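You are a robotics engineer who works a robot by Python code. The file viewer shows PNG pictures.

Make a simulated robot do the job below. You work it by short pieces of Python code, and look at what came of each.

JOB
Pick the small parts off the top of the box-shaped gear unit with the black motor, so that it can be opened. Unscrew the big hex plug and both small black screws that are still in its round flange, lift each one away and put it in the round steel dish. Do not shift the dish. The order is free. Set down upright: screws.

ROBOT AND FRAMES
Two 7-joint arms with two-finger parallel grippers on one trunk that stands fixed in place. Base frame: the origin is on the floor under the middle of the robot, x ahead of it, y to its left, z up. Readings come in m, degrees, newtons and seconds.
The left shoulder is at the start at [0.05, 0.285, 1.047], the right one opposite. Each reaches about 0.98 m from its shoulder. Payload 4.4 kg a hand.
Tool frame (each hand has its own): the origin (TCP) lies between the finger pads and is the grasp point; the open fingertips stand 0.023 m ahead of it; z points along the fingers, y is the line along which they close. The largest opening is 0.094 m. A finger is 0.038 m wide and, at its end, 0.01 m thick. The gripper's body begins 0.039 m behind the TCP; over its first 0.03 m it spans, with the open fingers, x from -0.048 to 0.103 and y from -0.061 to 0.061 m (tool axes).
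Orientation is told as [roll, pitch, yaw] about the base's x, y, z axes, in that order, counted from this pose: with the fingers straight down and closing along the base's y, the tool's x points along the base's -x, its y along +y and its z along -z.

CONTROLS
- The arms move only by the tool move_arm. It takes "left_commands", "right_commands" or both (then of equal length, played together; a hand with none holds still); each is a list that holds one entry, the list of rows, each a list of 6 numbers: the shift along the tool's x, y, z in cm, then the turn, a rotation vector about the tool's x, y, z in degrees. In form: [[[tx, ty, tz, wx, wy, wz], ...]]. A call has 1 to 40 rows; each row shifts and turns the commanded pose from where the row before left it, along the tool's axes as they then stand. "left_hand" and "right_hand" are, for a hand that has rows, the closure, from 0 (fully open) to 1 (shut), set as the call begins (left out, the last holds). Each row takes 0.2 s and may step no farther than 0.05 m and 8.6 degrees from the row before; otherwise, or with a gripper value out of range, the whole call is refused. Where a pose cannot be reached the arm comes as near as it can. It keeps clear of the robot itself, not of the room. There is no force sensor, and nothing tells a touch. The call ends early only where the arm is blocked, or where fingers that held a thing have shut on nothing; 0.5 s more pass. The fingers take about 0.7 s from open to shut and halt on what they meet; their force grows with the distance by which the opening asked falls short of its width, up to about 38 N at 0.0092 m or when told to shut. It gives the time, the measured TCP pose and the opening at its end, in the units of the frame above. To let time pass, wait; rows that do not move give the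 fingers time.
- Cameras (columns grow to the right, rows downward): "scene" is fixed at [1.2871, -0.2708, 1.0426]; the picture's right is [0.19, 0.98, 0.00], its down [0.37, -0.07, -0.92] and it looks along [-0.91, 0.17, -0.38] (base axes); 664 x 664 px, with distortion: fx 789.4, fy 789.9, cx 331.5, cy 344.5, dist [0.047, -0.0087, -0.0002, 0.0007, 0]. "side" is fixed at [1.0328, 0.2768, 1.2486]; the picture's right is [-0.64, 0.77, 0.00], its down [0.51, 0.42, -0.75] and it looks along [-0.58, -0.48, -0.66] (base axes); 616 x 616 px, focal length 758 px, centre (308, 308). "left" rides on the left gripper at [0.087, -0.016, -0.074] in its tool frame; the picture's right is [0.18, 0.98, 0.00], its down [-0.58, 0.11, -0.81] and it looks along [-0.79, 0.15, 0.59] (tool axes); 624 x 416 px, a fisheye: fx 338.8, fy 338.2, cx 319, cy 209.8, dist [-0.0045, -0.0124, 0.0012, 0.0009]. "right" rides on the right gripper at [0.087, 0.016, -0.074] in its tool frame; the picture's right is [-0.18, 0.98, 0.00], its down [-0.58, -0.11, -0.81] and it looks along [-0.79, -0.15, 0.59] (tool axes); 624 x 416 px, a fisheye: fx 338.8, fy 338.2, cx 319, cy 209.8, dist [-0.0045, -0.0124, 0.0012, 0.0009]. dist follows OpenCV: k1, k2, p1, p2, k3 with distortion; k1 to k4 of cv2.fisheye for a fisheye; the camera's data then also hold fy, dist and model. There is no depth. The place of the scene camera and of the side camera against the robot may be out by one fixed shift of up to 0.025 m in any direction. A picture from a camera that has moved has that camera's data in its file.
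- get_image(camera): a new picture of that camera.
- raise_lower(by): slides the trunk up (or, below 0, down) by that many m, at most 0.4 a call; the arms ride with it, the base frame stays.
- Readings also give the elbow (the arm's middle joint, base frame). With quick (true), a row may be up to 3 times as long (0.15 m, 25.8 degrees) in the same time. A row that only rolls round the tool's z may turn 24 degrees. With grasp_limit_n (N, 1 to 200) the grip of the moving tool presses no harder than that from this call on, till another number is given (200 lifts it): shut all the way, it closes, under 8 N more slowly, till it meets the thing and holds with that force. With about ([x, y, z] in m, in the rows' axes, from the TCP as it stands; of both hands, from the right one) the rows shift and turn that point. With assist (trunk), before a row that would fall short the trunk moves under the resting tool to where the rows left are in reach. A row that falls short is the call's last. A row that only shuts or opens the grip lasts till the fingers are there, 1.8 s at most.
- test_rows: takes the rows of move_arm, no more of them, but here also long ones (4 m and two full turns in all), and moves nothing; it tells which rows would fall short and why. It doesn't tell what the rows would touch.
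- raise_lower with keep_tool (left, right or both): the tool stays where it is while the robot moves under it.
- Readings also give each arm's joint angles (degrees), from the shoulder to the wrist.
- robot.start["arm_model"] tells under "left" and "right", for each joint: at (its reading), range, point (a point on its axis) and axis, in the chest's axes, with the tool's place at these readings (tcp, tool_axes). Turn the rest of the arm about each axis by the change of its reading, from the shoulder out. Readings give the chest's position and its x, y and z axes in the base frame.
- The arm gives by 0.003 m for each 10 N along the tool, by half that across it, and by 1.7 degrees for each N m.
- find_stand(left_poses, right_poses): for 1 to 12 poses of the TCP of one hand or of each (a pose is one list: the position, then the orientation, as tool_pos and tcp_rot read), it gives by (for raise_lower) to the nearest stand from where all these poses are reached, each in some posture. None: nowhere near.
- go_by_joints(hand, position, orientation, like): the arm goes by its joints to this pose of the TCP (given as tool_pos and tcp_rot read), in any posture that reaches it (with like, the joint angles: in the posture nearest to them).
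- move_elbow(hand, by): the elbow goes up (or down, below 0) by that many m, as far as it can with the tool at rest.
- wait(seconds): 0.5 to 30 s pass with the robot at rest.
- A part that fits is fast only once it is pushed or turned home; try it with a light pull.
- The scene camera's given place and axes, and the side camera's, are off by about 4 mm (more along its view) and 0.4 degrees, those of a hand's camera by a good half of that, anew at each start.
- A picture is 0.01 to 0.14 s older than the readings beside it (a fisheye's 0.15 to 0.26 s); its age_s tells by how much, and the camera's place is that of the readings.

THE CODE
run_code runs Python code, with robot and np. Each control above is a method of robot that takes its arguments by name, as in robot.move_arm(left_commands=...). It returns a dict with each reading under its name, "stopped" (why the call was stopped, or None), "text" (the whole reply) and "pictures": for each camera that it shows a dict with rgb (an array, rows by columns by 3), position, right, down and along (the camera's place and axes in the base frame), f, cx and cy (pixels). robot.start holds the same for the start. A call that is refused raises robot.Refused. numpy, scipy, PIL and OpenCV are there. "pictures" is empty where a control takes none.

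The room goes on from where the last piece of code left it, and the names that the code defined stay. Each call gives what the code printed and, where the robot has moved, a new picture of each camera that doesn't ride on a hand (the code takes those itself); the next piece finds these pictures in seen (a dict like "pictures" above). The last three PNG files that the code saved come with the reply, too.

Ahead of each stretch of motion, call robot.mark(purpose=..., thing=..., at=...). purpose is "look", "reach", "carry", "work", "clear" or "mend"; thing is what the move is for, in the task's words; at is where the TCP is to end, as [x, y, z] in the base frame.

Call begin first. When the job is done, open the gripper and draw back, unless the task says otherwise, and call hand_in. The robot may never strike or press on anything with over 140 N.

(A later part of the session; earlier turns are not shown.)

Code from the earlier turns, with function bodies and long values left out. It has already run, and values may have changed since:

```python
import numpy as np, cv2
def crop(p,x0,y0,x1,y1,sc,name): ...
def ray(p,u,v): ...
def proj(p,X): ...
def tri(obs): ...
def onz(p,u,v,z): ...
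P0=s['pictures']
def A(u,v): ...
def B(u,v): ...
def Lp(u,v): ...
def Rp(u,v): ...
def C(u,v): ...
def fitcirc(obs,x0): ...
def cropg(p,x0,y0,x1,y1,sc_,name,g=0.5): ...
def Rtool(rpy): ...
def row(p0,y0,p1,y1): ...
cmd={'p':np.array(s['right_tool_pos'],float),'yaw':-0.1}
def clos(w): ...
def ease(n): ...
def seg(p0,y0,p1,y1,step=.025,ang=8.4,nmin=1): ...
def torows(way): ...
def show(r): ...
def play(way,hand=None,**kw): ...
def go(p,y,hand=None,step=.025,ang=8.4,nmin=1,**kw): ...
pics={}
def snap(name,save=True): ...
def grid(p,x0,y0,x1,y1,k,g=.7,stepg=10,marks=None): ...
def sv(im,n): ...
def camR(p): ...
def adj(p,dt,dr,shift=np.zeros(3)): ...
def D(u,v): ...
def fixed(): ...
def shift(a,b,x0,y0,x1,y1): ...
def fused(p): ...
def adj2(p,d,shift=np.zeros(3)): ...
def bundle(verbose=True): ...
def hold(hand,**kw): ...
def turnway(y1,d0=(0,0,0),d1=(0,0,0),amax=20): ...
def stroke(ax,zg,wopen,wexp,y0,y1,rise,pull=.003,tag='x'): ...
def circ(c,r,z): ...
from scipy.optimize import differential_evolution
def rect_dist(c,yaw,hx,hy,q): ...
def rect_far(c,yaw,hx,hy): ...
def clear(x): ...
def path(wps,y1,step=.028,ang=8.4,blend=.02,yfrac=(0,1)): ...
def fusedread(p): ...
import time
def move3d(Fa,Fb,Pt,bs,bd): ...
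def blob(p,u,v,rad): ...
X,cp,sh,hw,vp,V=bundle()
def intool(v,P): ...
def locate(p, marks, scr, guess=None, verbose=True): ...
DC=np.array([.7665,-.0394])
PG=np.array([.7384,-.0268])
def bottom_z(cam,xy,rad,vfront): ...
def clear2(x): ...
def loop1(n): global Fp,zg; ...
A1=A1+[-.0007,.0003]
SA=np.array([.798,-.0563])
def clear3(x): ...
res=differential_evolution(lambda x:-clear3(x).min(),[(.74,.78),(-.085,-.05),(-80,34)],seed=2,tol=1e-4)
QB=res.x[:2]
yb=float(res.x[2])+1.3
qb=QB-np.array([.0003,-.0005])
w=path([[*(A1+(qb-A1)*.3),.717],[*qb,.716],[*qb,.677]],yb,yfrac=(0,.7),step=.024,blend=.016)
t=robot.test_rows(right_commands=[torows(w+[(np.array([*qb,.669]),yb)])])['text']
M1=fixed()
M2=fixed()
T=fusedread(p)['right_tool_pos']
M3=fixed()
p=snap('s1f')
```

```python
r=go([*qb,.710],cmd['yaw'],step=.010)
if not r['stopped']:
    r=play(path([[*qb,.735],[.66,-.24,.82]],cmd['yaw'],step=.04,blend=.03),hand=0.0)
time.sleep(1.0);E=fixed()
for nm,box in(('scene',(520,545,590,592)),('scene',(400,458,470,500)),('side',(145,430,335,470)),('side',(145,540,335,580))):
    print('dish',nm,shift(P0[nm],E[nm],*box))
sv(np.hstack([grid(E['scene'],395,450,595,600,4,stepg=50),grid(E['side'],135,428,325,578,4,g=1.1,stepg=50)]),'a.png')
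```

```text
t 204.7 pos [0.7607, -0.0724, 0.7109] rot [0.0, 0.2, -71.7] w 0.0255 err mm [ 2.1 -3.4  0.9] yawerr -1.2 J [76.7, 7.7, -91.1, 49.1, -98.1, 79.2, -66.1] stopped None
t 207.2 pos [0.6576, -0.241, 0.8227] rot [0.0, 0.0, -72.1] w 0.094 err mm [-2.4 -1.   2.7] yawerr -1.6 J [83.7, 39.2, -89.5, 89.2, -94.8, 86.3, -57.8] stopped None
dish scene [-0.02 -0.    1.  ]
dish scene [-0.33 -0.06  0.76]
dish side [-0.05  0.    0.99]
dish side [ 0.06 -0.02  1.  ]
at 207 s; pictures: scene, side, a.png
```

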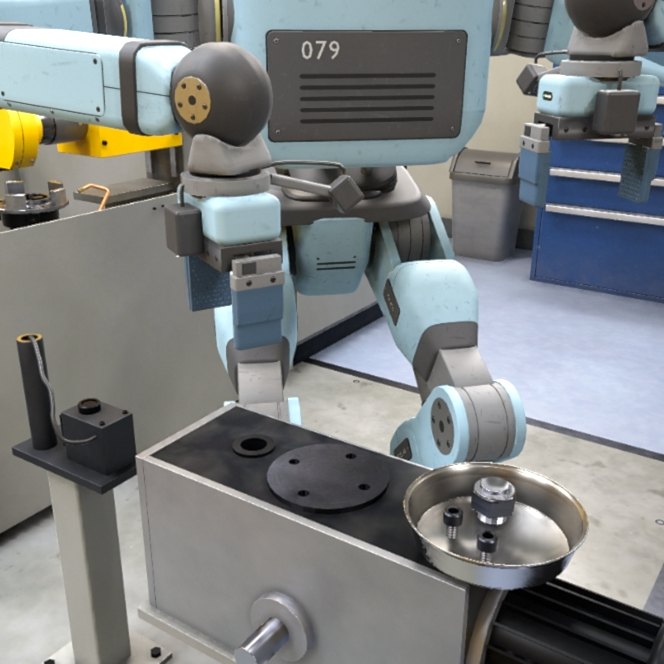

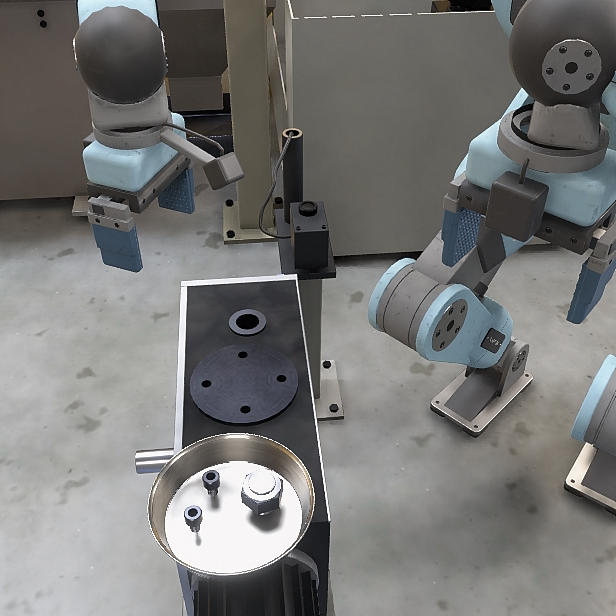

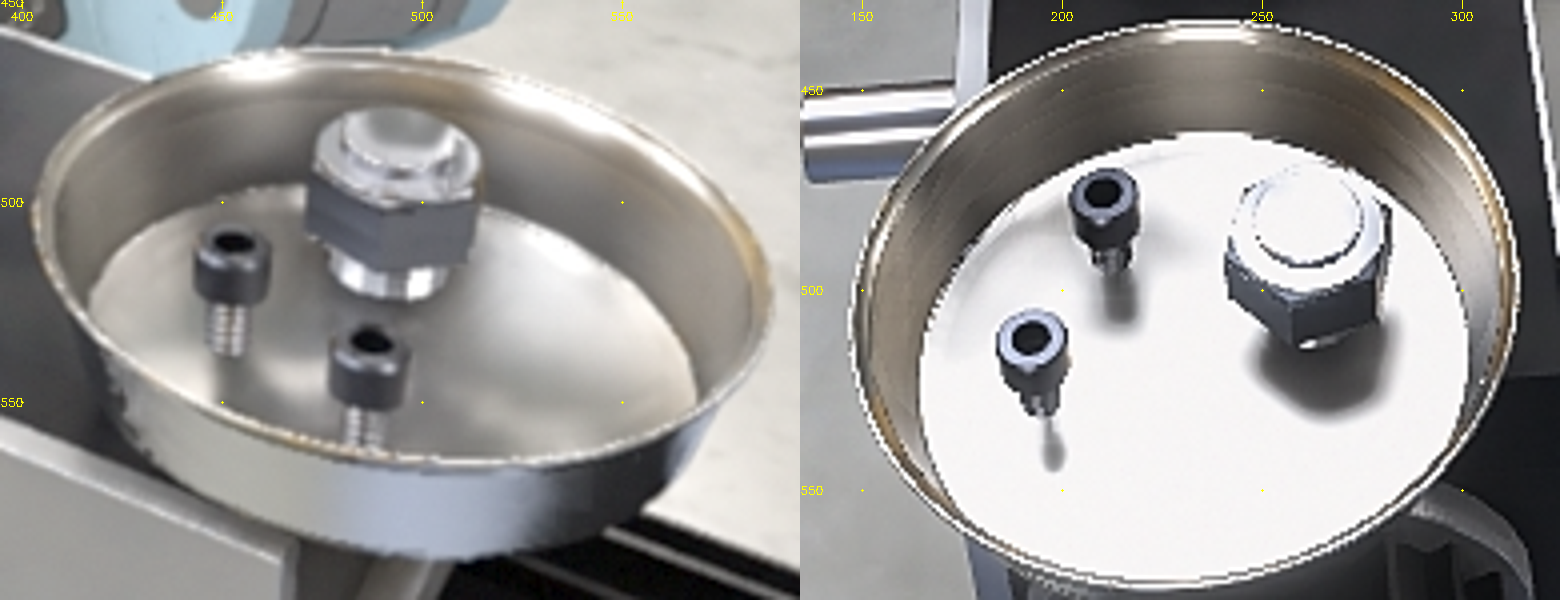

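Request:
hand_in()

```text
Handed in.
```

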